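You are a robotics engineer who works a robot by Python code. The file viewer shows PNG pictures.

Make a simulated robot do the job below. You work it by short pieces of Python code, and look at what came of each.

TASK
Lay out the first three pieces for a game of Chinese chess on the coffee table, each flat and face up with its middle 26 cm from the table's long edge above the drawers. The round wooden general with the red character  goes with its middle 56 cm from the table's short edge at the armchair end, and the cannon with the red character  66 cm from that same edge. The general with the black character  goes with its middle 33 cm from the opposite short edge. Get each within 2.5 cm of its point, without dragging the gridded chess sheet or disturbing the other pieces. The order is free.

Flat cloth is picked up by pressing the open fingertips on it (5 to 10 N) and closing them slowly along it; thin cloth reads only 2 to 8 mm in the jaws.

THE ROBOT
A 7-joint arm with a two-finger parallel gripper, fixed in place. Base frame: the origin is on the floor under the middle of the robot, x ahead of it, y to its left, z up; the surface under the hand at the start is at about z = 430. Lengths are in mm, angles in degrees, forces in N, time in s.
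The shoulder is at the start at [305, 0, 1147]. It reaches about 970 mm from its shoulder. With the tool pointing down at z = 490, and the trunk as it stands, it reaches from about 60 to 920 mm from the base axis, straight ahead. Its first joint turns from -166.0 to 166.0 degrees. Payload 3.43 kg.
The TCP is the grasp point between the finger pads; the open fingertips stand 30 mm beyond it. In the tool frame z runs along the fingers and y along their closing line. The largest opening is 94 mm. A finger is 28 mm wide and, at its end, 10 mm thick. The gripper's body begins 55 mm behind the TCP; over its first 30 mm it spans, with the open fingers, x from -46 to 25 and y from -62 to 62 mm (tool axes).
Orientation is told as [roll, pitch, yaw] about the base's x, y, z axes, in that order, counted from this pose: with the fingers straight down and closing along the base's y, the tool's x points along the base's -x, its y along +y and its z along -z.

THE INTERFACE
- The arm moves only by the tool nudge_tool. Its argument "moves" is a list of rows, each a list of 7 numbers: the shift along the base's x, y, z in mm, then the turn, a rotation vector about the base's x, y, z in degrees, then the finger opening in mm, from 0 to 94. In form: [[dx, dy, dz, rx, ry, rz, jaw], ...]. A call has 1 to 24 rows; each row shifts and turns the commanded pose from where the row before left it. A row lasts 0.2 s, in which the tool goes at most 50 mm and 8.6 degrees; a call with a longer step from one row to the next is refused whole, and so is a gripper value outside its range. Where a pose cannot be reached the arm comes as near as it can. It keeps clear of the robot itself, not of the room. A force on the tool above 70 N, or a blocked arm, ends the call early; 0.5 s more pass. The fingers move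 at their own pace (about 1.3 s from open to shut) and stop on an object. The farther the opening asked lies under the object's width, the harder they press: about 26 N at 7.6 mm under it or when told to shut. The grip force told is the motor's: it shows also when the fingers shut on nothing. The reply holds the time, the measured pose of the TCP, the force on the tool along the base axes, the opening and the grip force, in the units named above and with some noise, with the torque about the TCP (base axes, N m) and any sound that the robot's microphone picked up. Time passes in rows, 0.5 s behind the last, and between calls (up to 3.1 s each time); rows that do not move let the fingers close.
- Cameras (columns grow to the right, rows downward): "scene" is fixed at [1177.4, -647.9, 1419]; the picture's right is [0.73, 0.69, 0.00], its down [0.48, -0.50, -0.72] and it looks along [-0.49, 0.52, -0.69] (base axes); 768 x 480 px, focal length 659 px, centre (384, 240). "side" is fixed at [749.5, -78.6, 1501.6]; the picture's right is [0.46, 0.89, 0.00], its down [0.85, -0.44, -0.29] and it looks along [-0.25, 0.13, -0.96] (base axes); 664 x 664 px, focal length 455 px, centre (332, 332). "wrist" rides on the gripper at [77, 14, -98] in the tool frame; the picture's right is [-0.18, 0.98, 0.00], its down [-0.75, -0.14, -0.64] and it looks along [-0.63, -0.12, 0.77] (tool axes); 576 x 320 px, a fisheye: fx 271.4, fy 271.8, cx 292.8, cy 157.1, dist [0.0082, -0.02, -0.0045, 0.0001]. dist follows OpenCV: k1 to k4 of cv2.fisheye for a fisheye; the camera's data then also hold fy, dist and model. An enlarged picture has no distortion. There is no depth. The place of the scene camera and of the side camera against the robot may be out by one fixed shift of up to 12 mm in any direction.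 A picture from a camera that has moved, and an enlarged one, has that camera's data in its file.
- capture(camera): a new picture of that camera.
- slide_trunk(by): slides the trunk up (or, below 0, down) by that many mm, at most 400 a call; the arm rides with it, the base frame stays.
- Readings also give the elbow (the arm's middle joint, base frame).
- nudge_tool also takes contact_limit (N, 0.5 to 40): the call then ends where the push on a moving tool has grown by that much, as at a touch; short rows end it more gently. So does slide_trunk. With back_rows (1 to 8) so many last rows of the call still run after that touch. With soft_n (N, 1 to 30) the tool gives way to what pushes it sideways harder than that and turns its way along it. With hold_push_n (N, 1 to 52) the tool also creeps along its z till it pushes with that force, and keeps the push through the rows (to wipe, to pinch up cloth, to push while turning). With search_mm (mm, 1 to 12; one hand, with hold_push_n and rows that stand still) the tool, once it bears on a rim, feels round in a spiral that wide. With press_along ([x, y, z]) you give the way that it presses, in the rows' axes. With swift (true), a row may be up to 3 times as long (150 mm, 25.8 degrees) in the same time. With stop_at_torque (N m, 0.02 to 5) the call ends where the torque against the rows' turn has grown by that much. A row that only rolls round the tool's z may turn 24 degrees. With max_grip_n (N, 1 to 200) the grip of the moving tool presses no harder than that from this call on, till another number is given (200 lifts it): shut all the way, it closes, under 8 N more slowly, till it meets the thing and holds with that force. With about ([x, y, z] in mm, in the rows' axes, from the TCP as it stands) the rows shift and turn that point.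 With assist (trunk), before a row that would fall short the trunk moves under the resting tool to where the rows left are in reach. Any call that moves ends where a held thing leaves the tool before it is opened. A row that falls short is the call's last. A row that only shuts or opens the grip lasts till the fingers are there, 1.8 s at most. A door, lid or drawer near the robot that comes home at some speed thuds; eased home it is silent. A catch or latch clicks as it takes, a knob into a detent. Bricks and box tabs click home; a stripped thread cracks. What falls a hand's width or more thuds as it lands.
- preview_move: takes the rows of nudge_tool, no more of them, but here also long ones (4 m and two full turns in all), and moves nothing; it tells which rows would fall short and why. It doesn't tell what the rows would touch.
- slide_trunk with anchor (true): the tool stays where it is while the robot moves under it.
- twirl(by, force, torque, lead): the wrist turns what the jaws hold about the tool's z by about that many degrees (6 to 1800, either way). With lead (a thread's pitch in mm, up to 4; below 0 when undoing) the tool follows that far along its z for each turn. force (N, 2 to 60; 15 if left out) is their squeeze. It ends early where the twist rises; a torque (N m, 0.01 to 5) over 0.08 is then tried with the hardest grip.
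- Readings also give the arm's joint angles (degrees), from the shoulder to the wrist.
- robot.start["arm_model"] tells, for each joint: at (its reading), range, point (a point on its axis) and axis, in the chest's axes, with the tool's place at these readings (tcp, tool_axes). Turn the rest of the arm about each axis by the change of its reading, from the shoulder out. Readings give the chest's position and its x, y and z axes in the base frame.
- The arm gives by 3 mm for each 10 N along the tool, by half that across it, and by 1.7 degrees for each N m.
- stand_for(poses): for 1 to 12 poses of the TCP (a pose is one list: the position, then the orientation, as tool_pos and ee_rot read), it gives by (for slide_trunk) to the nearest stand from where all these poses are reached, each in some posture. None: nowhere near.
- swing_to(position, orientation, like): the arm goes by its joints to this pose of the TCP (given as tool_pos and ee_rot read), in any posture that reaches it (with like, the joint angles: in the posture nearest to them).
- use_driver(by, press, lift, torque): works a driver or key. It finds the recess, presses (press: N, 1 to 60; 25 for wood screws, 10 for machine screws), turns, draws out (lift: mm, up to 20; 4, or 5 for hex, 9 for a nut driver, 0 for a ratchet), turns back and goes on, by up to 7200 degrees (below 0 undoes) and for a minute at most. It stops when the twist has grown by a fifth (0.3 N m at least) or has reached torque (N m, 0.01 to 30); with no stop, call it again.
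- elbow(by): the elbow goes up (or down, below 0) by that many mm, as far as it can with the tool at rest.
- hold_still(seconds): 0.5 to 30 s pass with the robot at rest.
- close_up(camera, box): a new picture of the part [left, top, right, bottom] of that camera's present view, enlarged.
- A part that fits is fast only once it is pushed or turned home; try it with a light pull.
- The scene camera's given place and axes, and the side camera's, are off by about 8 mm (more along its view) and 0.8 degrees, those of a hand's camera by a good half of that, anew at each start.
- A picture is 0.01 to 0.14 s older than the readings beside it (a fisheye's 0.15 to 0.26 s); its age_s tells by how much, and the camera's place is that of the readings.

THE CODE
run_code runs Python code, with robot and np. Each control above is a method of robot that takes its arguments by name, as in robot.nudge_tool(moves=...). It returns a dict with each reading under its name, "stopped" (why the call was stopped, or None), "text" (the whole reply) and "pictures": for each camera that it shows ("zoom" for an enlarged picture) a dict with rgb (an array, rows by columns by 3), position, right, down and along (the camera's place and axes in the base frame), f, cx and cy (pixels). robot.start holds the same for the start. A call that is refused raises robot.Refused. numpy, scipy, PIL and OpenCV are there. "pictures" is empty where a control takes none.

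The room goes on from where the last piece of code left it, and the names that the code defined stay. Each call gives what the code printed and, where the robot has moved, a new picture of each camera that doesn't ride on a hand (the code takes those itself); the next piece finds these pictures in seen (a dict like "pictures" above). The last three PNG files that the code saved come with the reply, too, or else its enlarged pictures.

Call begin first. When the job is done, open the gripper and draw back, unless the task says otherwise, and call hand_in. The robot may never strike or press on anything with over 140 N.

Request:
begin()

```text
The code runs in /workdir/runs/start0.
time_s: 0.0
tool_pos: [395.9, 4.3, 649.8]
ee_rot: [-0.1, 0.0, 0.1]
contact_force: [-0.1, -0.5, 0.3]
torque: [-0.01, 0.01, -0.01]
finger_gap: 93.8
grasp_force: 0.0
joint angles: [-0.4, -47.2, -0.7, 145.4, -0.6, -98.2, 0.8]
elbow: [36.1, -3.7, 844.3]
trunk travel left (down, up): [-262.0, 228.0]
chest position: [304.5, 0.1, 1146.3]
chest axes: [[1.0, -0.0002, -0.0009], [0.0002, 1.0, -0.0002], [0.0009, 0.0002, 1.0]]
at 0 s; pictures: scene, side
```

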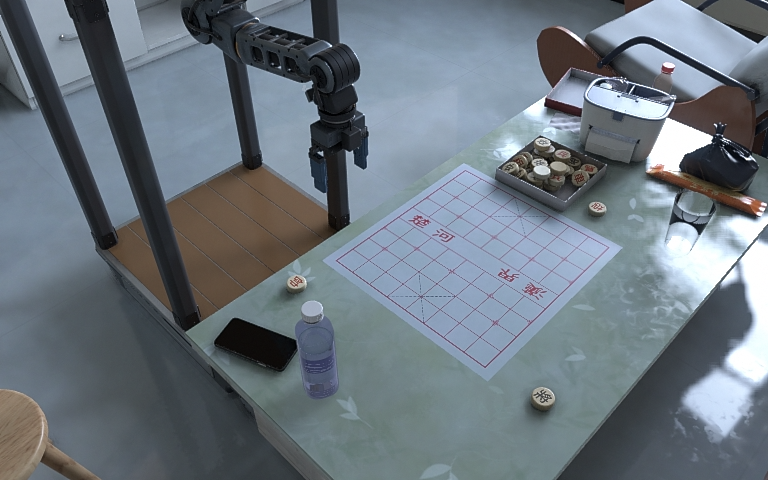

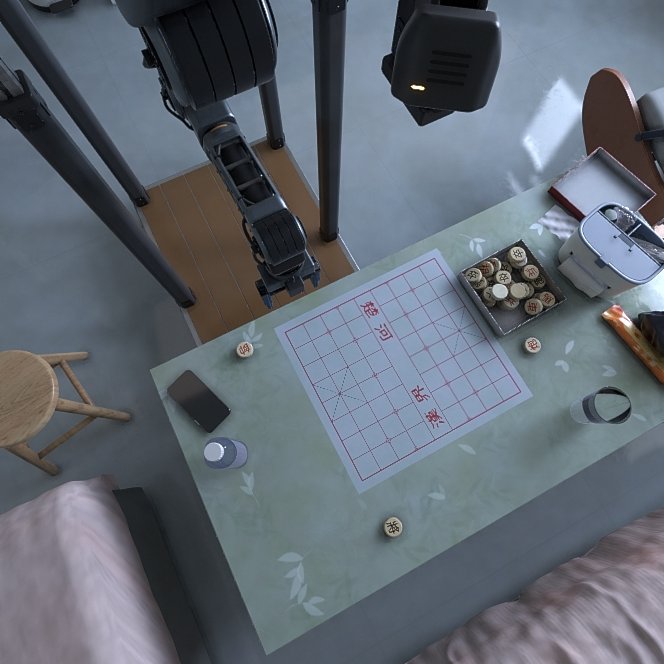

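```python
from PIL import Image
import cv2
print(robot.start.keys())
for k,v in robot.start['pictures'].items():
    print(k,{a:b for a,b in v.items() if a!='rgb'})
print(robot.start['arm_model'])
def save(p,name):
    Image.fromarray(np.asarray(p['rgb']).astype(np.uint8)).save(name)
r=robot.capture(camera='wrist')
print(r['text'])
print({a:b for a,b in r['pictures']['wrist'].items() if a!='rgb'})
save(r['pictures']['wrist'],'w.png')
r=robot.close_up(camera='side',box=[440,220,590,370]); save(r['pictures']['zoom'],'z1.png')
r=robot.close_up(camera='scene',box=[480,120,640,230]); save(r['pictures']['zoom'],'z2.png')
```

```text
dict_keys(['stopped', 'text', 'time_s', 'tool_pos', 'ee_rot', 'contact_force', 'torque', 'finger_gap', 'grasp_force', 'joint angles', 'elbow', 'trunk travel left (down, up)', 'chest position', 'chest axes', 'pictures', 'arm_model'])
scene {'position': array([1177.4, -647.9, 1419. ]), 'right': array([0.7253, 0.6884, 0.    ]), 'down': array([ 0.4784, -0.504 , -0.7191]), 'along': array([-0.495 ,  0.5215, -0.6949]), 'f': 659.4, 'cx': 384.0, 'cy': 240.0, 'age_s': 0.038}
wrist {'position': array([317.9,  18.4, 748.3]), 'right': array([ 0.184 ,  0.9829, -0.0014]), 'down': array([ 0.7545, -0.1404,  0.6411]), 'along': array([ 0.6299, -0.119 , -0.7674]), 'f': 271.4, 'cx': 292.8, 'cy': 157.1, 'fy': 271.8, 'dist': array([ 0.0082, -0.02  , -0.0045,  0.0001]), 'model': 'fisheye', 'age_s': 0.191}
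side {'position': array([ 749.5,  -78.6, 1501.6]), 'right': array([0.4558, 0.8901, 0.    ]), 'down': array([ 0.853 , -0.4368, -0.2856]), 'along': array([-0.2542,  0.1302, -0.9583]), 'f': 454.9, 'cx': 332.0, 'cy': 332.0, 'age_s': 0.02}
{'at': [-0.41, -47.2, -0.74, 145.37, -0.55, -98.16, 0.83], 'range': [[-164.0, 164.0], [-84.0, 124.0], [-147.0, 147.0], [2.0, 147.0], [-164.0, 164.0], [-115.0, 115.0], [-172.0, 172.0]], 'point': [[-1.1, -0.2, 101.1], [-1.0, -0.2, 1.1], [-89.6, -0.8, -81.1], [-269.8, -1.6, -301.4], [-151.1, 0.5, -323.7], [89.3, 4.0, -289.0], [89.4, 4.0, -359.0]], 'axis': [[0.0009, 0.0002, -1.0], [0.0072, -1.0, -0.0002], [-0.7332, -0.0051, -0.68], [0.016, -0.9998, -0.0097], [0.9896, 0.0144, 0.143], [0.0146, -0.9999, -0.0001], [0.001, 0.0002, -1.0]], 'slides': [False, False, False, False, False, False, False], 'tcp': [89.5, 4.1, -494.0], 'tool_axes': [[-1.0, -0.0001, -0.001], [-0.0001, 1.0, 0.0002], [0.001, 0.0002, -1.0]]}
taken
{'position': array([317.9,  18.4, 748.3]), 'right': array([ 0.184 ,  0.9829, -0.0014]), 'down': array([ 0.7545, -0.1404,  0.6411]), 'along': array([ 0.6299, -0.119 , -0.7674]), 'f': 271.4, 'cx': 292.8, 'cy': 157.1, 'fy': 271.8, 'dist': array([ 0.0082, -0.02  , -0.0045,  0.0001]), 'model': 'fisheye', 'age_s': 0.191}
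at 0 s; pictures: w.png, z1.png, z2.png
```

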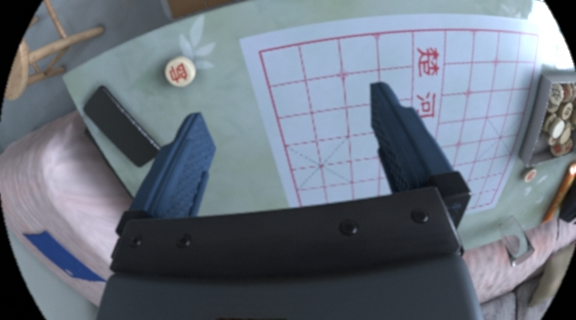

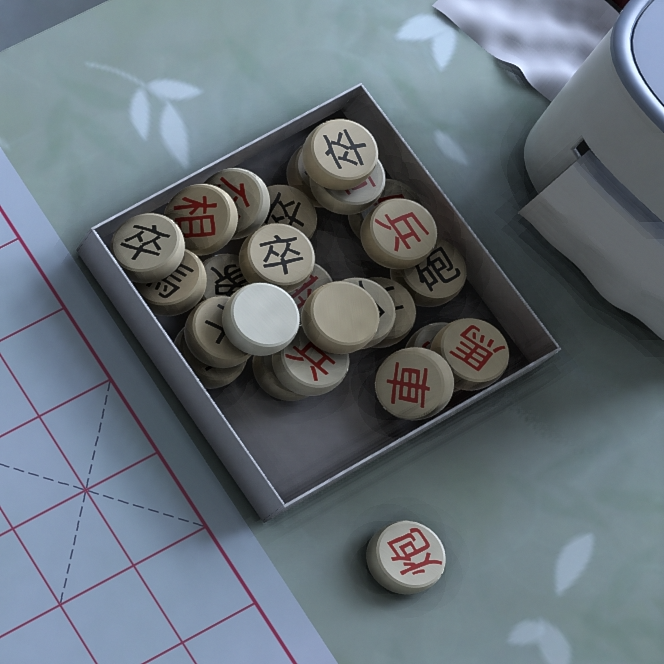

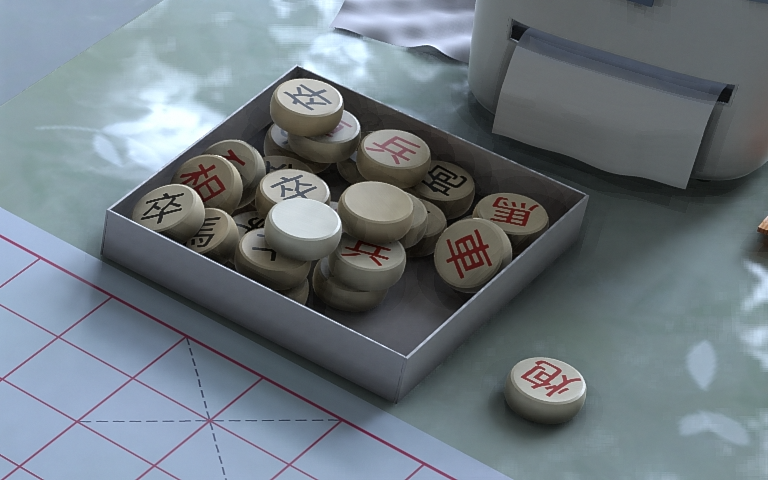

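```python
r=robot.close_up(camera='side',box=[215,320,275,380]); a=r['pictures']['zoom']['rgb']
r=robot.close_up(camera='side',box=[363,496,423,556]); b=r['pictures']['zoom']['rgb']
Image.fromarray(np.hstack([a,b])).save('z1.png')
r=robot.close_up(camera='scene',box=[160,280,480,480]); save(r['pictures']['zoom'],'z2.png')
r=robot.close_up(camera='scene',box=[500,20,768,260]); save(r['pictures']['zoom'],'z3.png')
```

```text
at 0 s; pictures: z1.png, z2.png, z3.png
```

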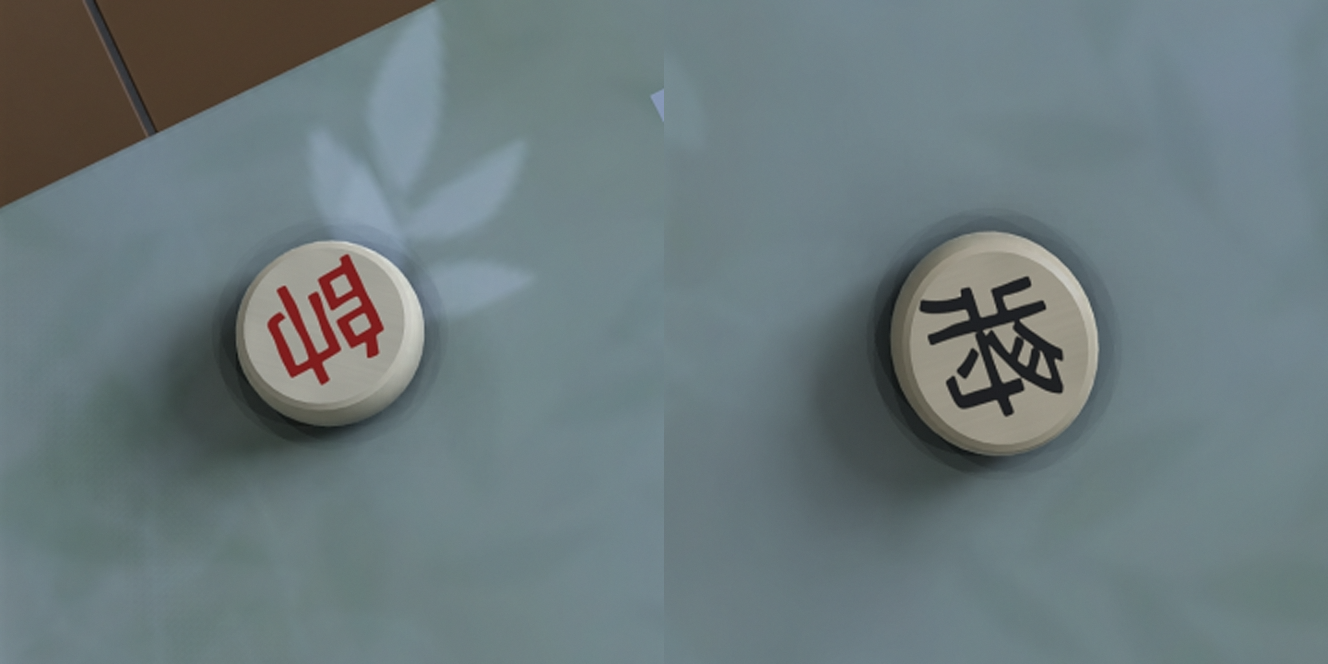

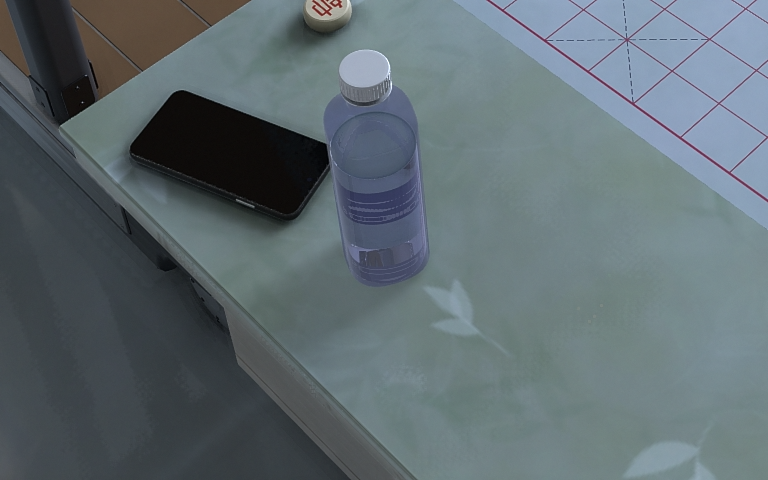

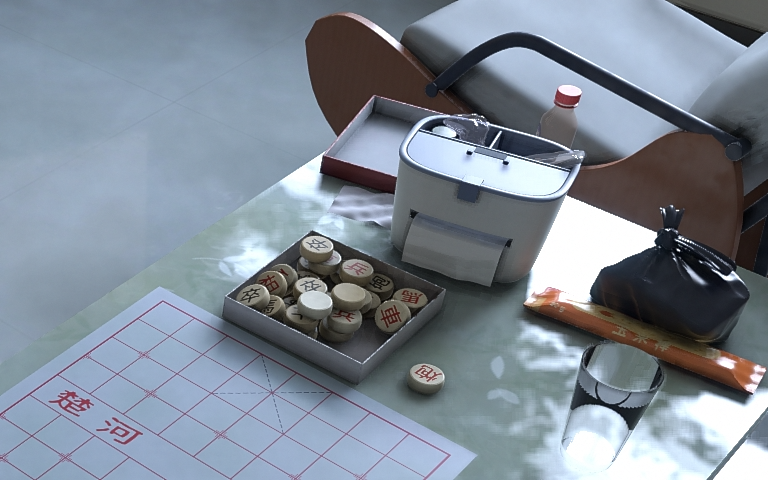

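```python
def ray(p,u,v):
    if p.get('model')=='fisheye':
        K=np.array([[p['f'],0,p['cx']],[0,p['fy'],p['cy']],[0,0,1.]])
        xy=cv2.fisheye.undistortPoints(np.array([[[u,v]]],float),K,np.array(p['dist'],float))[0,0]
        x,y=xy
    else:
        x=(u-p['cx'])/p['f']; y=(v-p['cy'])/p.get('fy',p['f'])
    d=np.array(p['along'])+x*np.array(p['right'])+y*np.array(p['down'])
    return np.array(p['position'],float),d/np.linalg.norm(d)
def bp(p,u,v,z):
    o,d=ray(p,u,v); return o+d*(z-o[2])/d[2]
def proj(p,X):
    X=np.atleast_2d(np.array(X,float))-p['position']
    c=np.stack([X@p['right'],X@p['down'],X@p['along']],1)
    if p.get('model')=='fisheye':
        r=np.hypot(c[:,0],c[:,1]); th=np.arctan2(r,c[:,2]); k=p['dist']
        td=th*(1+k[0]*th**2+k[1]*th**4+k[2]*th**6+k[3]*th**8)
        return np.stack([p['cx']+p['f']*td*c[:,0]/r,p['cy']+p['fy']*td*c[:,1]/r],1)
    return np.stack([p['cx']+p['f']*c[:,0]/c[:,2],p['cy']+p.get('fy',p['f'])*c[:,1]/c[:,2]],1)
def tri(rays):
    A=np.zeros((3,3));b=np.zeros(3)
    for o,d in rays:
        M=np.eye(3)-np.outer(d,d);A+=M;b+=M@o
    X=np.linalg.solve(A,b)
    return X,[float(np.linalg.norm(np.cross(X-o,d))) for o,d in rays]
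np.set_printoptions(precision=1,suppress=True)
S0=robot.start['pictures']['scene'];D0=robot.start['pictures']['side'];W0=robot.start['pictures']['wrist']
for n,a,b in [('corner',(185,331),(150,370)),('shA',(323,260),(274,329)),('shB',(465,163),(438,248)),('shC',(622,247),(533,395)),('shD',(487,380),(360,492)),('redG',(296,282),(245,349)),('blkG',(543,396),(393,527)),('can',(597,206),(532,345))]:
    print(n,tri([ray(S0,*a),ray(D0,*b)]),bp(S0,*a,430),bp(D0,*b,430))
for b in [(267,654),(664,440),(550,180),(600,150)]: print(b,bp(D0,*b,430))
for a in [(555,480),(767,228),(545,97),(668,118),(767,157),(333,480)]: print(a,bp(S0,*a,430))
r=robot.close_up(camera='scene',box=[520,200,768,480]); save(r['pictures']['zoom'],'z2.png')
r=robot.close_up(camera='side',box=[500,100,664,300]); save(r['pictures']['zoom'],'z3.png')
```

```text
corner (array([ 366.7, -353. ,  442.1]), [12.933601682954608, 12.933601682954484]) [ 370.6 -343.8  430. ] [ 350.9 -364.9  430. ]
shA (array([409.5, -47.4, 435.2]), [16.69122498713439, 16.691224987134348]) [421.8 -37.2 430. ] [393.3 -56.6 430. ]
shB (array([400. , 435.2, 413.8]), [20.779216122915813, 20.77921612291587]) [429.9 428.5 430. ] [388.  416.4 430. ]
shC (array([835.7, 441.3, 405.2]), [17.356044827988033, 17.35604482798799]) [856.2 428.5 430. ] [819.7 418.6 430. ]
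shD (array([836. , -39.1, 417.6]), [13.084437144943774, 13.084437144943964]) [850.5 -38.8 430. ] [824.3 -46.9 430. ]
redG (array([ 424.8, -131.4,  445.1]), [14.773735108635808, 14.773735108635737]) [ 427.9 -117.1  430. ] [ 407.2 -140.9  430. ]
blkG (array([931.3,  -9.6, 434. ]), [13.381625606969543, 13.381625606969518]) [940.8   1.8 430. ] [920.6 -16.8 430. ]
can (array([732.2, 501.2, 424. ]), [19.02454976498077, 19.024549764980982]) [748.3 509.5 430. ] [716.9 485.8 430. ]
(267, 654) [1012.2 -361.3  430. ]
(664, 440) [1042.9  627.5  430. ]
(550, 180) [351.1 794.1 430. ]
(600, 150) [334.4 974.4 430. ]
(555, 480) [1040.1 -113.8  430. ]
(767, 228) [1057.8  701.9  430. ]
(545, 97) [403.6 818.1 430. ]
(668, 118) [700.1 956.1 430. ]
(767, 157) [958.2 963.6 430. ]
(333, 480) [ 787.7 -353.4  430. ]
at 0 s; pictures: z2.png, z3.png
```

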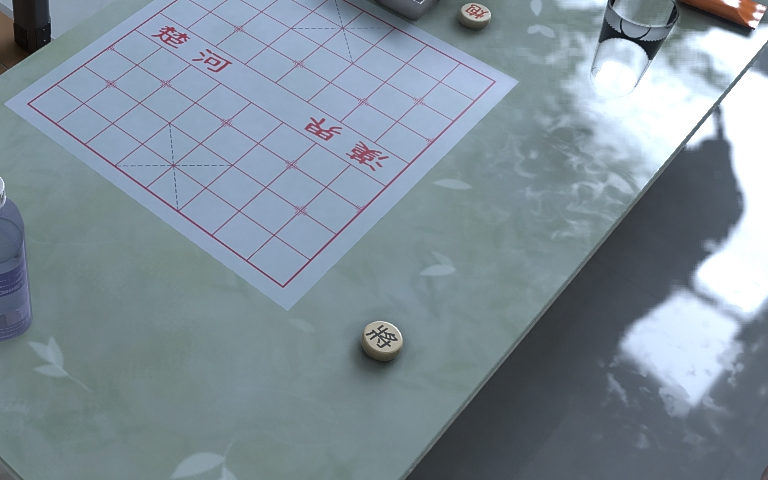

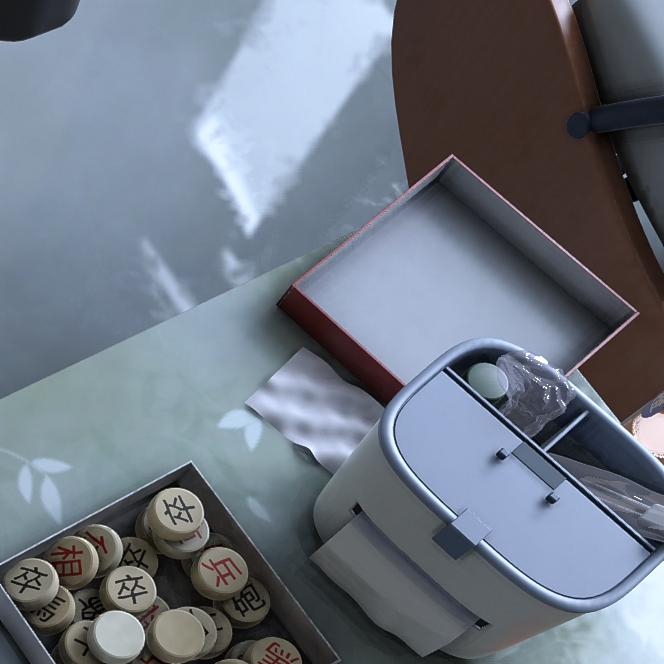

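```python
from scipy.spatial.transform import Rotation as Rot
for n,a,b in [('postL',(339,226),(328,240)),('postR',(188,325),(186,303)),('bottle',(312,310),(213,451))]:
    print(n,tri([ray(S0,*a),ray(D0,*b)]))
R0=np.diag([-1.,1,-1])
def Rof(e): return Rot.from_euler('xyz',e,degrees=True)
state={'pos':np.array(robot.start['tool_pos'],float),'rot':np.array(robot.start['ee_rot'],float),'jaw':94}
def upd(r):
    state['pos']=np.array(r['tool_pos'],float);state['rot']=np.array(r['ee_rot'],float);state['last']=r
def brief(r):
    print('t',r['time_s'],'pos',r['tool_pos'],'rot',r['ee_rot'],'F',r['contact_force'],'gap',r['finger_gap'],'grip',r['grasp_force'],'stopped',r['stopped'])
def rows_to(pos,rot=None,jaw=None,step=30,astep=6):
    jaw=state['jaw'] if jaw is None else jaw
    d=np.array(pos,float)-state['pos']
    rv=np.zeros(3) if rot is None else (Rof(rot)*Rof(state['rot']).inv()).as_rotvec(degrees=True)
    n=int(max(1,np.ceil(np.linalg.norm(d)/step),np.ceil(np.linalg.norm(rv)/astep)))
    return [[*map(float,d/n),*map(float,rv/n),jaw]]*n
def goto(pos,rot=None,jaw=None,step=30,astep=6,quiet=False,**kw):
    rows=rows_to(pos,rot,jaw,step,astep)
    if jaw is not None: state['jaw']=jaw
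    while rows:
        r=robot.nudge_tool(moves=rows[:24],**kw);rows=rows[24:];upd(r)
        if r['stopped']: print(r['text']);break
    if not quiet: brief(r)
    return r
def prev(pos,rot=None):
    print(robot.preview_move(moves=rows_to(pos,rot,step=200,astep=30))['text'])
prev([300,4,650],[0,0,0])
prev([300,4,700],[0,0,0])
prev([300,4,600],[0,0,0])
r=robot.close_up(camera='wrist',box=[150,0,400,120]); save(r['pictures']['zoom'],'z3.png')
print({a:b for a,b in r['pictures']['zoom'].items() if a!='rgb'})
```

```text
postL (array([124.1, 247.2, 154.1]), [21.033239673399507, 21.03323967339928])
postR (array([ 114.3, -250.5,  153. ]), [18.614150780544566, 18.614150780544584])
bottle (array([ 633. , -253.3,  633.5]), [12.027177249362301, 12.027177249362401])
would fall short: row 1 (row 1: joint 4 at its end (1 is at the shoulder); short by 60.0 mm and 0.0 degrees; the last pose is in reach with the trunk moved by 50.0 mm; with assist the robot looks for a place from which the rows are in reach)
would fall short: row 1 (row 1: joint 4 at its end (1 is at the shoulder); short by 97.0 mm and 0.0 degrees; the last pose is in reach with the trunk moved by 100.0 mm; with assist the robot looks for a place from which the rows are in reach)
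every row is in reach
{'position': array([317.9,  18.4, 748.3]), 'right': array([ 0.2,  1. , -0. ]), 'down': array([ 0.8, -0.1,  0.6]), 'along': array([ 0.6, -0.1, -0.8]), 'f': 501.8, 'cx': 336.9, 'cy': 507.5, 'age_s': 0.191}
at 0 s; pictures: scene, side, z3.png
```

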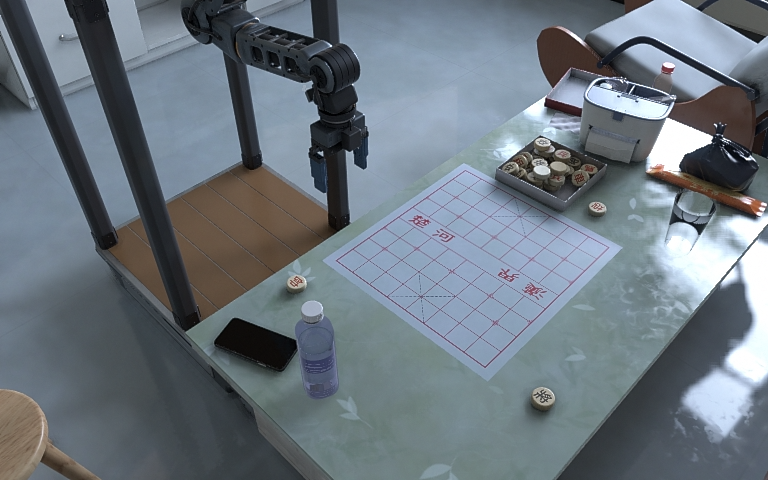

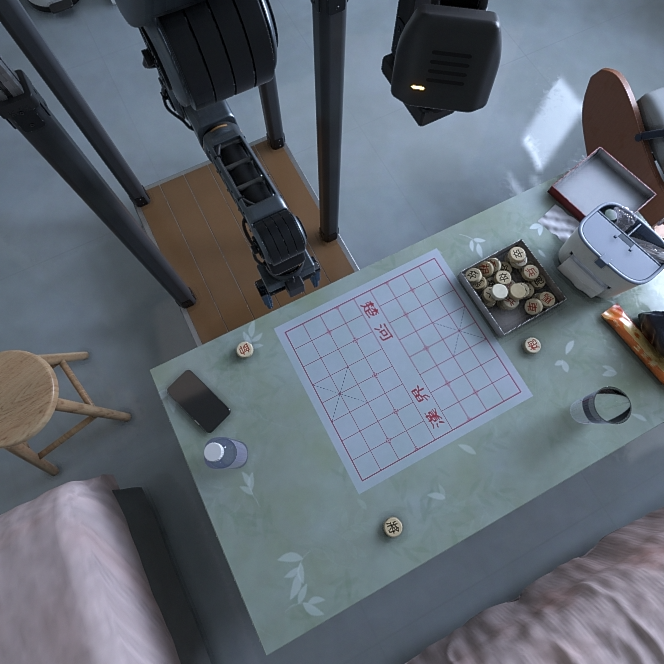

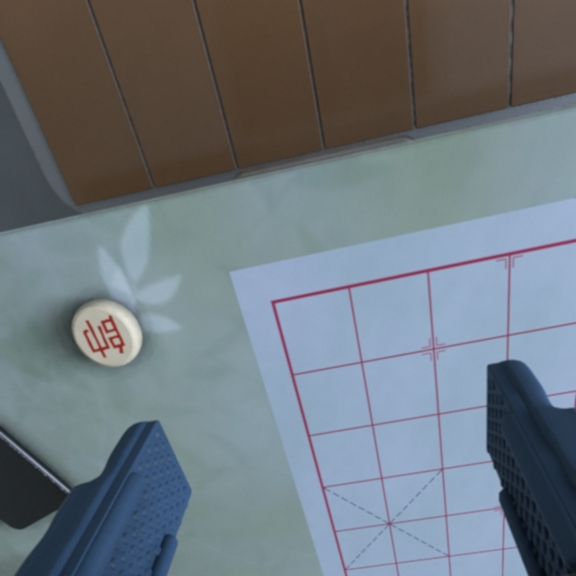

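```python
shots={}
def shot(name,cam='wrist',box=None):
    r=robot.capture(camera=cam) if box is None else robot.close_up(camera=cam,box=box)
    p=r['pictures'][cam if box is None else 'zoom']; p=dict(p); p['tcp']=state['pos'].copy(); p['rot']=state['rot'].copy()
    shots[name]=p; save(p,name+'.png'); return p
def settle(s=0.6):
    r=robot.hold_still(seconds=s);upd(r);return r
shot('w0');shot('w0z',box=[150,0,400,120])
goto([300,4,595],[0,0,0]);brief(settle())
print(state['last']['text'])
shot('w1');shot('w1z',box=[100,0,480,200]);
```

```text
t 1.8 pos [299.4, 2.9, 596.0] rot [-0.1, 0.1, 0.1] F [0.5, 0.0, -0.3] gap 93.8 grip 0.0 stopped None
t 2.4 pos [299.4, 3.0, 596.0] rot [-0.1, 0.1, 0.1] F [0.2, 0.5, -1.4] gap 93.8 grip 0.0 stopped None
time_s: 2.4
tool_pos: [299.4, 3.0, 596.0]
ee_rot: [-0.1, 0.1, 0.1]
contact_force: [0.2, 0.5, -1.4]
mean force: [-0.21, -0.05, 0.05]
torque: [0.0, 0.03, 0.01]
finger_gap: 93.8
grasp_force: 0.0
joint angles: [-0.6, -63.3, -0.7, 138.4, -0.7, -75.2, 1.1]
elbow: [-37.6, -0.7, 930.6]
trunk travel left (down, up): [-262.0, 228.0]
chest position: [304.3, 0.2, 1146.3]
chest axes: [[1.0, 0.0, -0.0007], [0.0, 1.0, -0.0002], [0.0007, 0.0002, 1.0]]
at 2 s; pictures: scene, side, w0z.png, w1.png, w1z.png
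```

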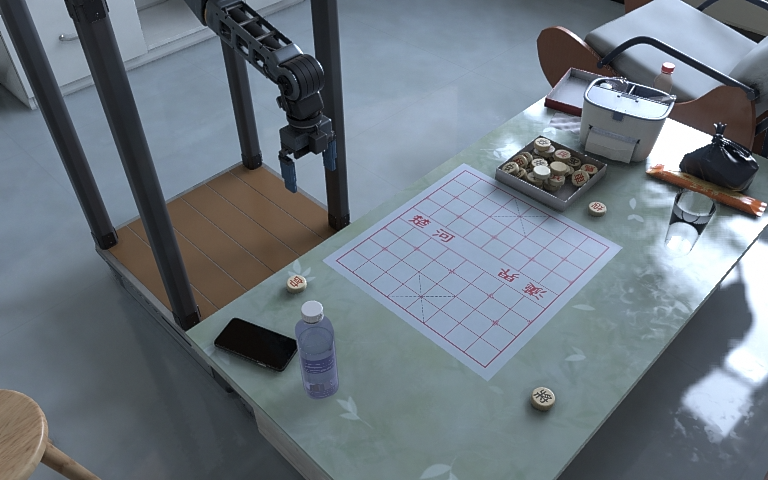

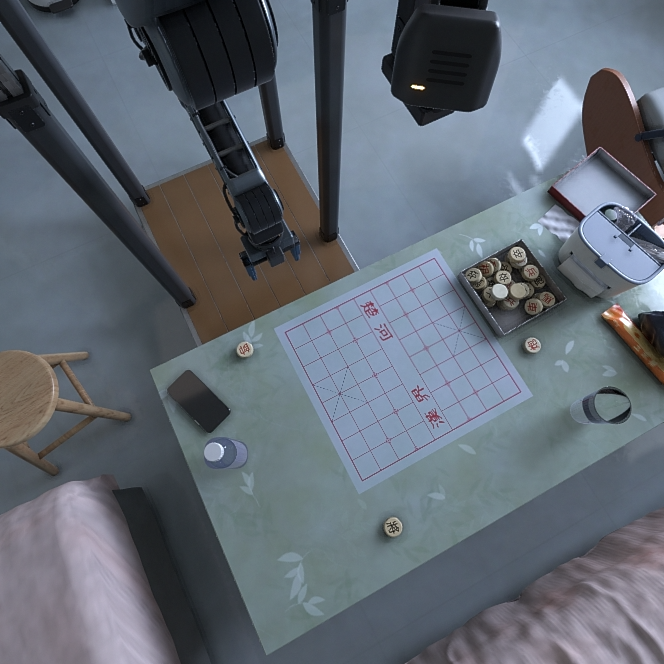

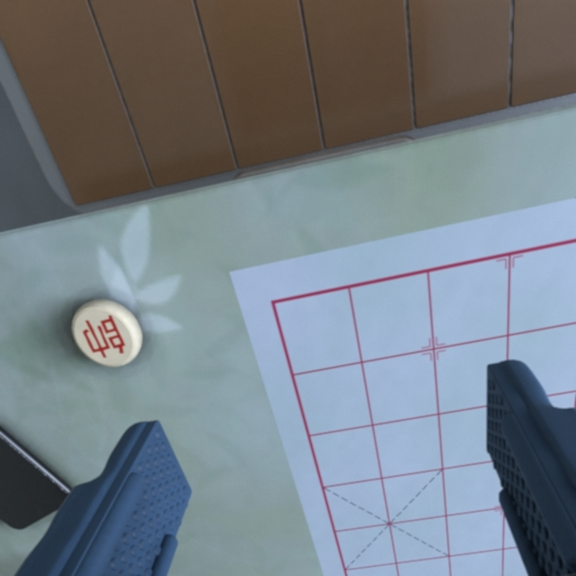

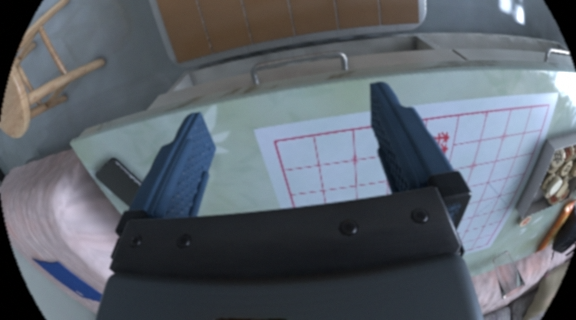

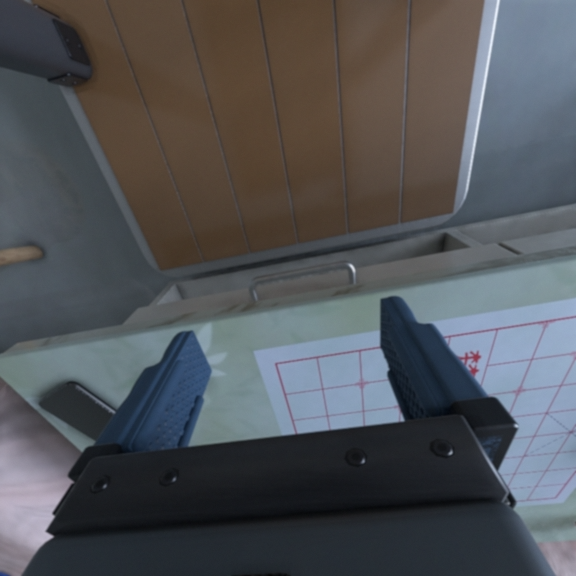

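```python
goto([400,-60,620],[0,0,0]);brief(settle())
shot('w2');shot('w2z',box=[40,0,300,160]);
prev([400,-200,640],[0,0,0])
prev([600,100,680],[0,0,0])
goto([400,-200,640],[0,0,0]);brief(settle())
shot('w3');shot('w3z',box=[100,0,360,160]);
```

```text
t 3.8 pos [399.7, -60.5, 620.4] rot [0.1, 0.2, 0.0] F [0.4, -0.4, 0.6] gap 93.8 grip 0.0 stopped None
t 4.4 pos [399.5, -60.4, 620.3] rot [0.0, 0.1, 0.0] F [-0.2, -0.1, -0.2] gap 93.8 grip 0.1 stopped None
every row is in reach
every row is in reach
t 5.9 pos [400.5, -199.9, 639.4] rot [0.1, 0.1, 0.0] F [-0.1, 0.8, -0.7] gap 93.8 grip 0.0 stopped None
t 6.5 pos [400.1, -199.2, 639.0] rot [0.3, -0.1, 0.0] F [0.2, -0.1, -0.8] gap 93.8 grip 0.1 stopped None
at 6 s; pictures: scene, side, w2z.png, w3.png, w3z.png
```

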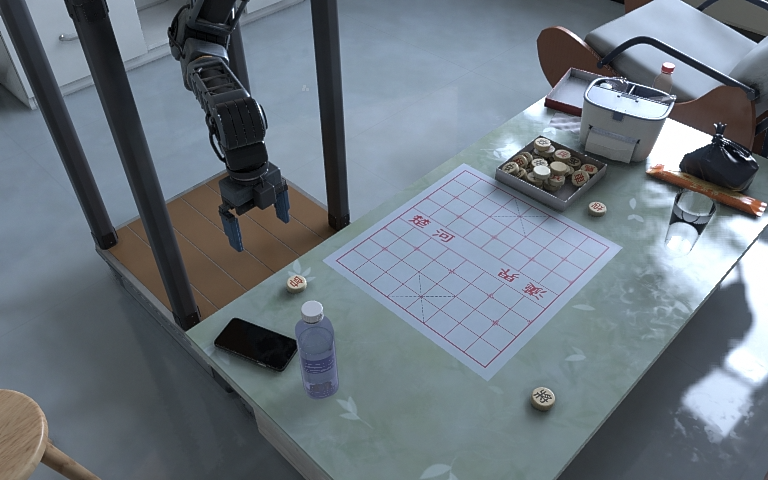

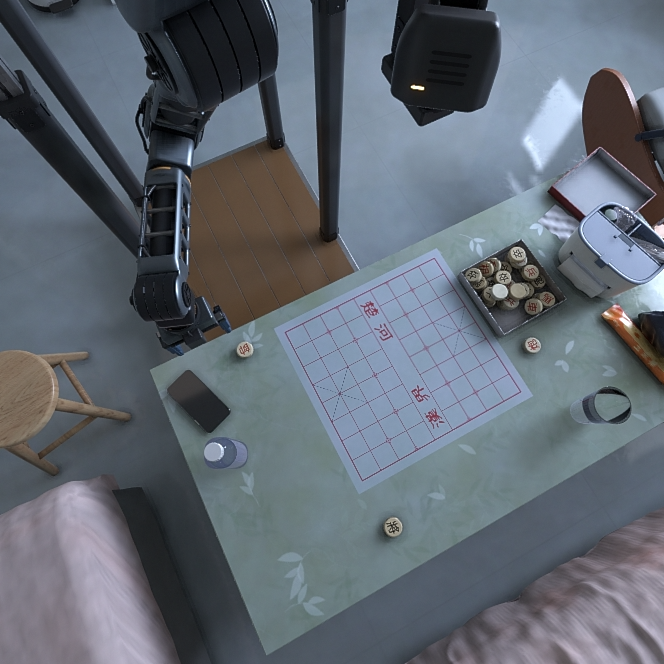

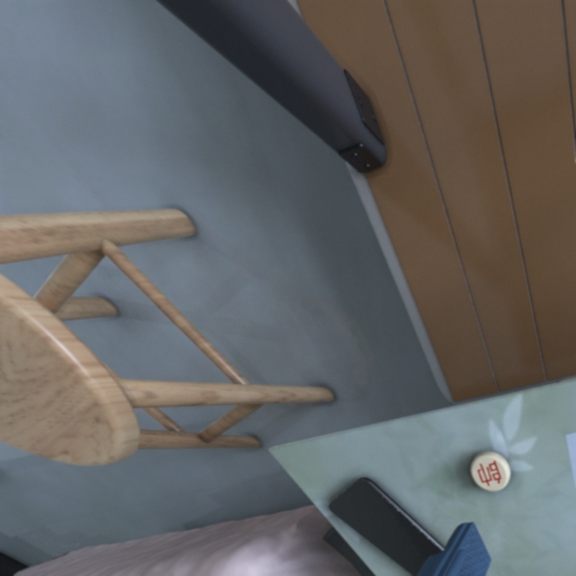

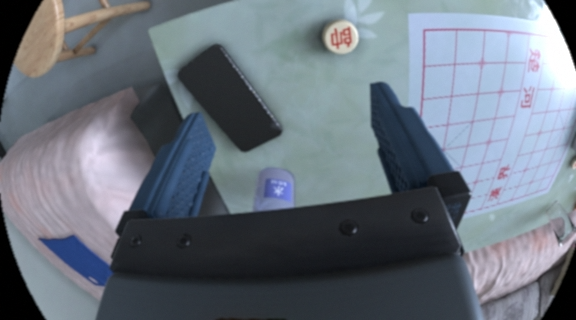

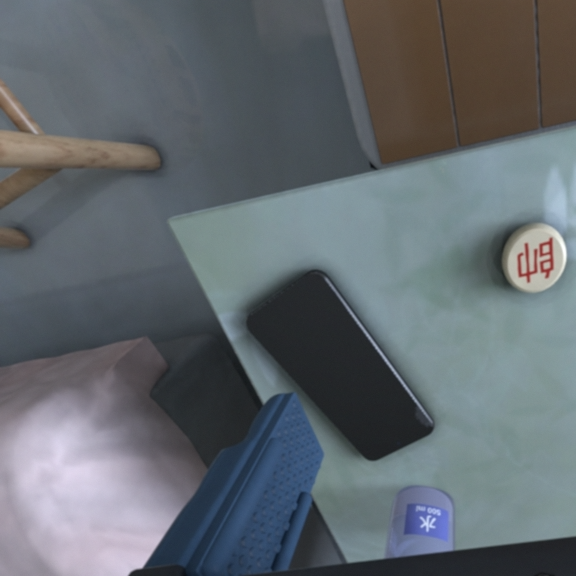

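```python
goto([430,-60,660],[0,0,0])
goto([600,60,680],[0,0,0]);brief(settle())
shot('w4');shot('w4z',box=[150,0,450,200]);
goto([600,350,680],[0,0,0]);brief(settle())
shot('w5');shot('w5z',box=[150,0,450,200]);
prev([480,620,760],[0,0,0])
prev([480,620,760],[0,0,45])
prev([480,620,760],[0,0,90])
```

```text
t 8.0 pos [430.5, -60.4, 661.5] rot [-0.1, -0.2, -0.1] F [0.0, -0.1, -0.9] gap 93.8 grip 0.0 stopped None
t 10.5 pos [599.6, 59.5, 681.4] rot [-0.2, 0.0, -0.2] F [0.6, 0.0, -0.5] gap 93.8 grip 0.1 stopped None
t 11.1 pos [599.6, 59.6, 681.3] rot [-0.1, -0.1, -0.2] F [0.1, -0.4, -0.6] gap 93.8 grip 0.1 stopped None
t 14.2 pos [599.8, 320.7, 680.0] rot [0.1, 0.2, -0.2] F [0.2, 0.2, 0.8] gap 93.8 grip 0.1 stopped None
t 14.8 pos [599.9, 320.6, 680.0] rot [0.1, 0.2, -0.2] F [-0.1, -0.5, -0.7] gap 93.8 grip 0.1 stopped None
would fall short: row 1, 2 (row 1: joint 1 at its end (1 is at the shoulder); short by 165.0 mm and 0.0 degrees; another posture of the arm reaches the last pose; with assist the robot looks for a place from which the rows are in reach)
would fall short: row 1, 2 (row 1: joint 1 at its end (1 is at the shoulder); short by 165.0 mm and 23.0 degrees; another posture of the arm reaches the last pose; with assist the robot looks for a place from which the rows are in reach)
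would fall short: row 1, 2, 3, 4 (row 1: joint 1 at its end (1 is at the shoulder); short by 82.0 mm and 22.0 degrees; another posture of the arm reaches the last pose; with assist the robot looks for a place from which the rows are in reach)
at 15 s; pictures: scene, side, w4z.png, w5.png, w5z.png
```

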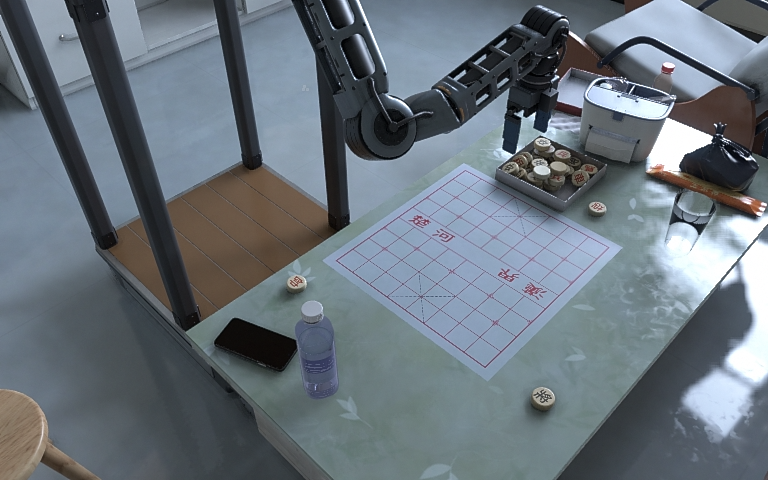

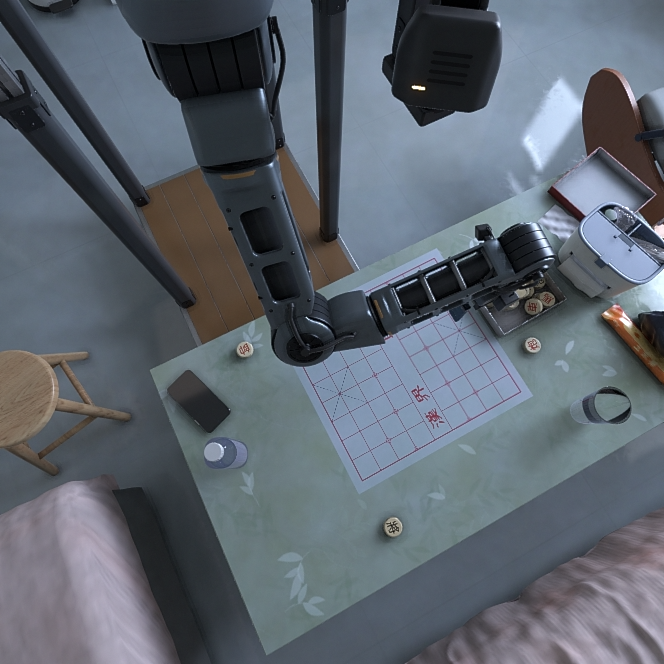

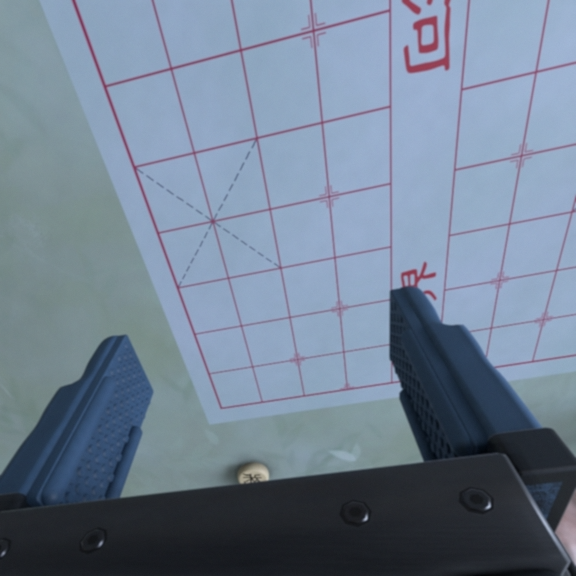

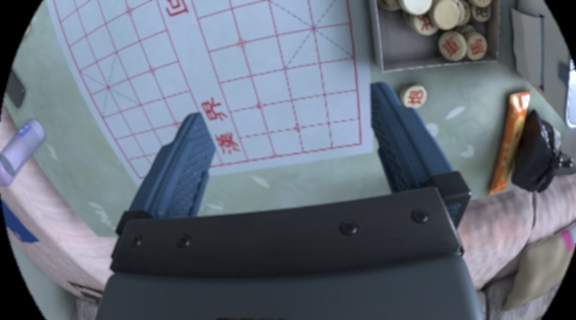

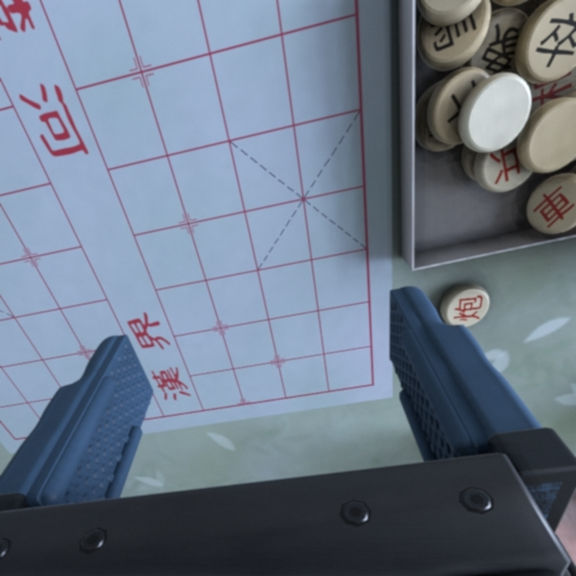

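```python
print(state['last']['text'])
AM=robot.start['arm_model']
def fk(q,chest=None):
    chest=np.array(state['last']['chest position']) if chest is None else np.array(chest)
    T=np.eye(4);pts=[]
    for i in range(7):
        a=np.array(AM['axis'][i],float);a/=np.linalg.norm(a);p=np.array(AM['point'][i],float)
        pts.append(T[:3,:3]@p+T[:3,3]+chest)
        Rm=Rot.from_rotvec(a*np.radians(q[i]-AM['at'][i])).as_matrix()
        M=np.eye(4);M[:3,:3]=Rm;M[:3,3]=p-Rm@p
        T=T@M
    tcp=T[:3,:3]@np.array(AM['tcp'])+T[:3,3]+chest
    Rt=T[:3,:3]@np.array(AM['tool_axes']).T
    return tcp,Rt,np.array(pts)
q=state['last']['joint angles'];print(fk(q))
from scipy.optimize import least_squares
lo=np.array(AM['range'])[:,0];hi=np.array(AM['range'])[:,1]
def ik(pos,rot,q0,w=0.02,chest=None):
    Rd=Rof(rot).as_matrix()@R0
    def f(q):
        t,Rt,_=fk(q,chest)
        return np.r_[t-pos,Rot.from_matrix(Rt@Rd.T).as_rotvec(degrees=True)*5,w*(q-q0)]
    s=least_squares(f,np.clip(q0,lo+1,hi-1),bounds=(lo,hi))
    return s.x,np.linalg.norm(s.fun[:6])
for P in [[600,320,680],[730,500,460],[930,-10,460],[420,-130,460],[620,390,460],[620,-25,460],[480,650,760]]:
    az=np.degrees(np.arctan2(P[1],P[0]-305))
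    for q0 in [np.array([-az,-20,0,120,0,-90,0.]),np.array([-az/2,0,-az/2,120,0,-90,0.])]:
        qq,e=ik(np.array(P,float),[0,0,0],q0);print(P,qq,round(e,1),fk(qq)[2][3])
```

```text
time_s: 14.8
tool_pos: [599.9, 320.6, 680.0]
ee_rot: [0.1, 0.2, -0.2]
contact_force: [-0.1, -0.5, -0.7]
mean force: [0.08, -0.19, 0.0]
torque: [0.03, 0.03, -0.01]
finger_gap: 93.8
grasp_force: 0.1
joint angles: [-163.7, -34.0, 92.2, 108.9, 35.9, -106.7, 83.0]
elbow: [533.9, -24.2, 814.5]
trunk travel left (down, up): [-262.0, 228.0]
chest position: [306.0, 0.3, 1146.2]
chest axes: [[1.0, 0.0, -0.0014], [0.0, 1.0, -0.0005], [0.0014, 0.0005, 1.0]]
(array([599.9, 320. , 682.4]), array([[-1.,  0., -0.],
       [ 0.,  1.,  0.],
       [ 0.,  0., -1.]]), array([[ 304.9,    0.1, 1247.3],
       [ 305. ,    0.1, 1147.3],
       [ 369.9,  -18.8, 1047.2],
       [ 533.7,  -26. ,  814.5],
       [ 571.2,   88.8,  817.2],
       [ 600.3,  319.5,  887.4],
       [ 600.2,  319.7,  817.4]]))
[600, 320, 680] [   7.3   17.3  -65.4  108.6   17.4 -115.    64.6] 0.1 [444.   18.1 767.7]
[600, 320, 680] [   7.3   17.3  -65.5  108.6   17.4 -115.    64.7] 0.1 [444.1  18.1 767.7]
[730, 500, 460] [-49.5  47.4  -1.5  11.8   1.3 -55.1  49.8] 43.9 [514.4 246.3 903.8]
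[730, 500, 460] [-47.8  47.6 -15.7  11.8  13.4 -54.9  51.6] 43.9 [514.4 246.3 903.8]
[930, -10, 460] [  1.   46.4  -0.3  11.8   0.2 -56.1  -0.9] 22.3 [623.7  -5.1 898. ]
[930, -10, 460] [  1.2  46.4  -1.8  11.8   1.5 -56.1  -0.7] 22.3 [623.7  -5.1 898. ]
[420, -130, 460] [ 31.3 -30.5   7.6 107.7   3.9 -77.5 -38.7] 0.0 [156.2  84.8 780.6]
[420, -130, 460] [ 12.  -32.6  15.4 107.7   8.4 -76.2 -27. ] 0.0 [121.7  28.5 787.6]
[620, 390, 460] [-55.6  17.7   6.8  60.8  -2.1 -78.4  49.5] 0.0 [399.1 128.8 775.4]
[620, 390, 460] [-39.4  18.2 -17.9  60.8   5.6 -78.2  55.2] 0.0 [422.1 111.4 776.2]
[620, -25, 460] [  4.  -10.5   0.5  94.    0.1 -83.5  -4.5] 0.0 [270.5   2.3 744.1]
[620, -25, 460] [  1.6 -10.5   2.3  94.    0.4 -83.5  -4. ] 0.0 [270.3  -0.4 744.1]
[480, 650, 760] [ -81.5   47.2   13.4   60.2  -10.2 -106.3   69.4] 0.0 [361.9 316.5 901.5]
[480, 650, 760] [ -69.5   47.   -11.1   60.2    8.5 -106.5   79.6] 0.0 [410.4 303.2 900.8]
at 15 s; pictures: none, as the robot has not moved
```

```python
def simpath(q0,q1,chest=None,n=9):
    for s in np.linspace(0,1,n):
        q=np.array(q0)*(1-s)+np.array(q1)*s
        t,Rt,p=fk(q,chest);print(round(s,2),'tcp',t,'z-axis',np.round(Rt[:,2],2).tolist(),'elbow',p[3],'wrist',p[5])
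ch=np.array([305,0,1146+60.])
for P,rot in [([480,560,780],[0,0,45]),([480,500,760],[0,0,45]),([500,400,740],[0,0,0])]:
    az=np.degrees(np.arctan2(P[1],P[0]-305))
    qq,e=ik(np.array(P,float),rot,np.array([-az,20,0,90,0,-100,30.]),chest=ch);print(P,qq,e)
    simpath(q,qq,ch)
```

```text
[480, 560, 780] [ -72.3   31.3   -0.5   81.4    0.3 -112.7   27.8] 0.0020684921122560793
0.0 tcp [598.9 319.7 742.2] z-axis [-0.0, 0.0, -1.0] elbow [532.7 -26.3 874.3] wrist [599.3 319.2 947.2]
0.12 tcp [542.9 278.3 666.4] z-axis [-0.12, -0.11, -0.99] elbow [472.6 -45.1 842. ] wrist [567.1 300.6 868.8]
0.25 tcp [473.4 267.3 618.4] z-axis [-0.23, -0.17, -0.96] elbow [412.  -40.8 819.2] wrist [519.7 302.  815. ]
0.38 tcp [407.7 288.1 597.8] z-axis [-0.31, -0.19, -0.93] elbow [359.  -14.8 806.4] wrist [470.3 326.5 789.2]
0.5 tcp [360.4 334.9 602.1] z-axis [-0.35, -0.17, -0.92] elbow [320.9  28.5 803.8] wrist [431.3 370.2 791.2]
0.62 tcp [341.9 397.5 627.1] z-axis [-0.34, -0.13, -0.93] elbow [302.8  82.4 811. ] wrist [411.5 424.9 818. ]
0.75 tcp [356.7 463.6 668. ] z-axis [-0.28, -0.08, -0.96] elbow [307.  139.3 827.2] wrist [414.3 480.3 864. ]
0.88 tcp [404.2 521.1 720.2] z-axis [-0.17, -0.03, -0.99] elbow [333.1 191.1 851.7] wrist [438.5 527.4 922.2]
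1.0 tcp [480. 560. 780.] z-axis [0.0, 0.0, -1.0] elbow [377.9 230.8 883.1] wrist [480.1 559.9 985. ]
[480, 500, 760] [ -70.    22.4   -0.8   92.5    0.4 -115.    25.9] 0.001442843248471378
0.0 tcp [598.9 319.7 742.2] z-axis [-0.0, 0.0, -1.0] elbow [532.7 -26.3 874.3] wrist [599.3 319.2 947.2]
0.12 tcp [550.6 275.6 675.3] z-axis [-0.1, -0.1, -0.99] elbow [478.6 -49.2 845.3] wrist [570.2 296.7 878.3]
0.25 tcp [490.5 259.  632. ] z-axis [-0.19, -0.16, -0.97] elbow [423.  -51.3 823.7] wrist [528.5 292.1 830.7]
0.38 tcp [433.  271.1 612. ] z-axis [-0.25, -0.18, -0.95] elbow [373.1 -33.6 809.8] wrist [485.2 307.8 806.8]
0.5 tcp [390.7 307.1 613.2] z-axis [-0.29, -0.17, -0.94] elbow [335.4   0.4 803.6] wrist [450.4 340.9 806.4]
0.62 tcp [372.2 358.4 632.4] z-axis [-0.29, -0.13, -0.95] elbow [314.7  45.3 805.1] wrist [431.2 384.6 827. ]
0.75 tcp [381.7 414.3 665.8] z-axis [-0.24, -0.08, -0.97] elbow [313.6  94.5 813.8] wrist [430.8 430.5 864.2]
0.88 tcp [418.9 464.5 709.6] z-axis [-0.14, -0.03, -0.99] elbow [332.2 141.  828.9] wrist [448.2 470.8 912.4]
1.0 tcp [480. 500. 760.] z-axis [0.0, 0.0, -1.0] elbow [368.6 178.3 849.7] wrist [480.1 499.9 965. ]
[500, 400, 740] [-112.9   17.1   58.9  106.8  -16.1 -115.    48.2] 0.06365279480826669
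0.0 tcp [598.9 319.7 742.2] z-axis [-0.0, 0.0, -1.0] elbow [532.7 -26.3 874.3] wrist [599.3 319.2 947.2]
0.12 tcp [579.1 298.9 707.9] z-axis [-0.02, -0.03, -1.0] elbow [490.6 -35.6 849.8] wrist [582.8 305.9 912.7]
0.25 tcp [555.1 288.5 682.8] z-axis [-0.03, -0.06, -1.0] elbow [447.4 -35.1 830.3] wrist [562.2 300.6 887.3]
0.38 tcp [530.4 288.8 667.5] z-axis [-0.05, -0.07, -1.0] elbow [405.3 -24.7 816.1] wrist [540.5 303.6 871.7]
0.5 tcp [508.5 299.3 662.1] z-axis [-0.06, -0.07, -1.0] elbow [366.6  -5.  807.3] wrist [520.5 314.3 866.2]
0.62 tcp [492.5 318.3 666.9] z-axis [-0.06, -0.06, -1.0] elbow [333.3  22.9 804.2] wrist [504.8 331.6 871.1]
0.75 tcp [484.8 343.5 681.6] z-axis [-0.05, -0.05, -1.0] elbow [307.3  57.6 806.6] wrist [495.4 353.3 886.1]
0.88 tcp [487.1 371.9 706.1] z-axis [-0.03, -0.03, -1.0] elbow [289.8  97.2 814.6] wrist [493.7 377.  911. ]
1.0 tcp [500. 400. 740.] z-axis [0.0, 0.0, -1.0] elbow [281.7 139.5 828. ] wrist [500.  399.9 945. ]
at 15 s; pictures: none, as the robot has not moved
```

```python
r=robot.slide_trunk(by=100);upd(r);brief(r)
qq,e=ik(np.array([480,530,780.]),[0,0,45],np.array([-70,20,0,90,0,-100,30.]));print(qq,e)
r=robot.swing_to(position=[480,530,780],orientation=[0,0,45],like=[float(x) for x in qq]);upd(r);print(r['text'])
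brief(settle())
shot('w6');shot('w6z',box=[150,0,450,200]);
```

```text
t 16.6 pos [598.9, 320.5, 780.2] rot [0.1, 0.2, -0.2] F [-0.2, 0.0, 0.3] gap 93.8 grip 0.0 stopped None
[ -70.9   25.4   -1.3   84.9    0.6 -110.3   27.3] 0.0013022687933746907
time_s: 21.1
tool_pos: [480.1, 529.7, 780.3]
ee_rot: [0.0, 0.1, 45.1]
contact_force: [0.0, -0.4, 0.0]
torque: [0.01, 0.0, 0.05]
finger_gap: 93.8
grasp_force: 0.0
joint angles: [-71.0, 25.4, -1.0, 84.7, 0.5, -110.1, 27.0]
elbow: [369.7, 195.3, 901.3]
trunk travel left (down, up): [-362.0, 128.0]
chest position: [306.3, 1.6, 1246.6]
chest axes: [[1.0, 0.0, -0.0012], [0.0, 1.0, -0.001], [0.0012, 0.001, 1.0]]
t 21.7 pos [480.0, 529.7, 780.4] rot [0.0, 0.0, 45.1] F [0.5, -0.8, 0.0] gap 93.8 grip 0.0 stopped None
at 22 s; pictures: scene, side, w6.png, w6z.png
```

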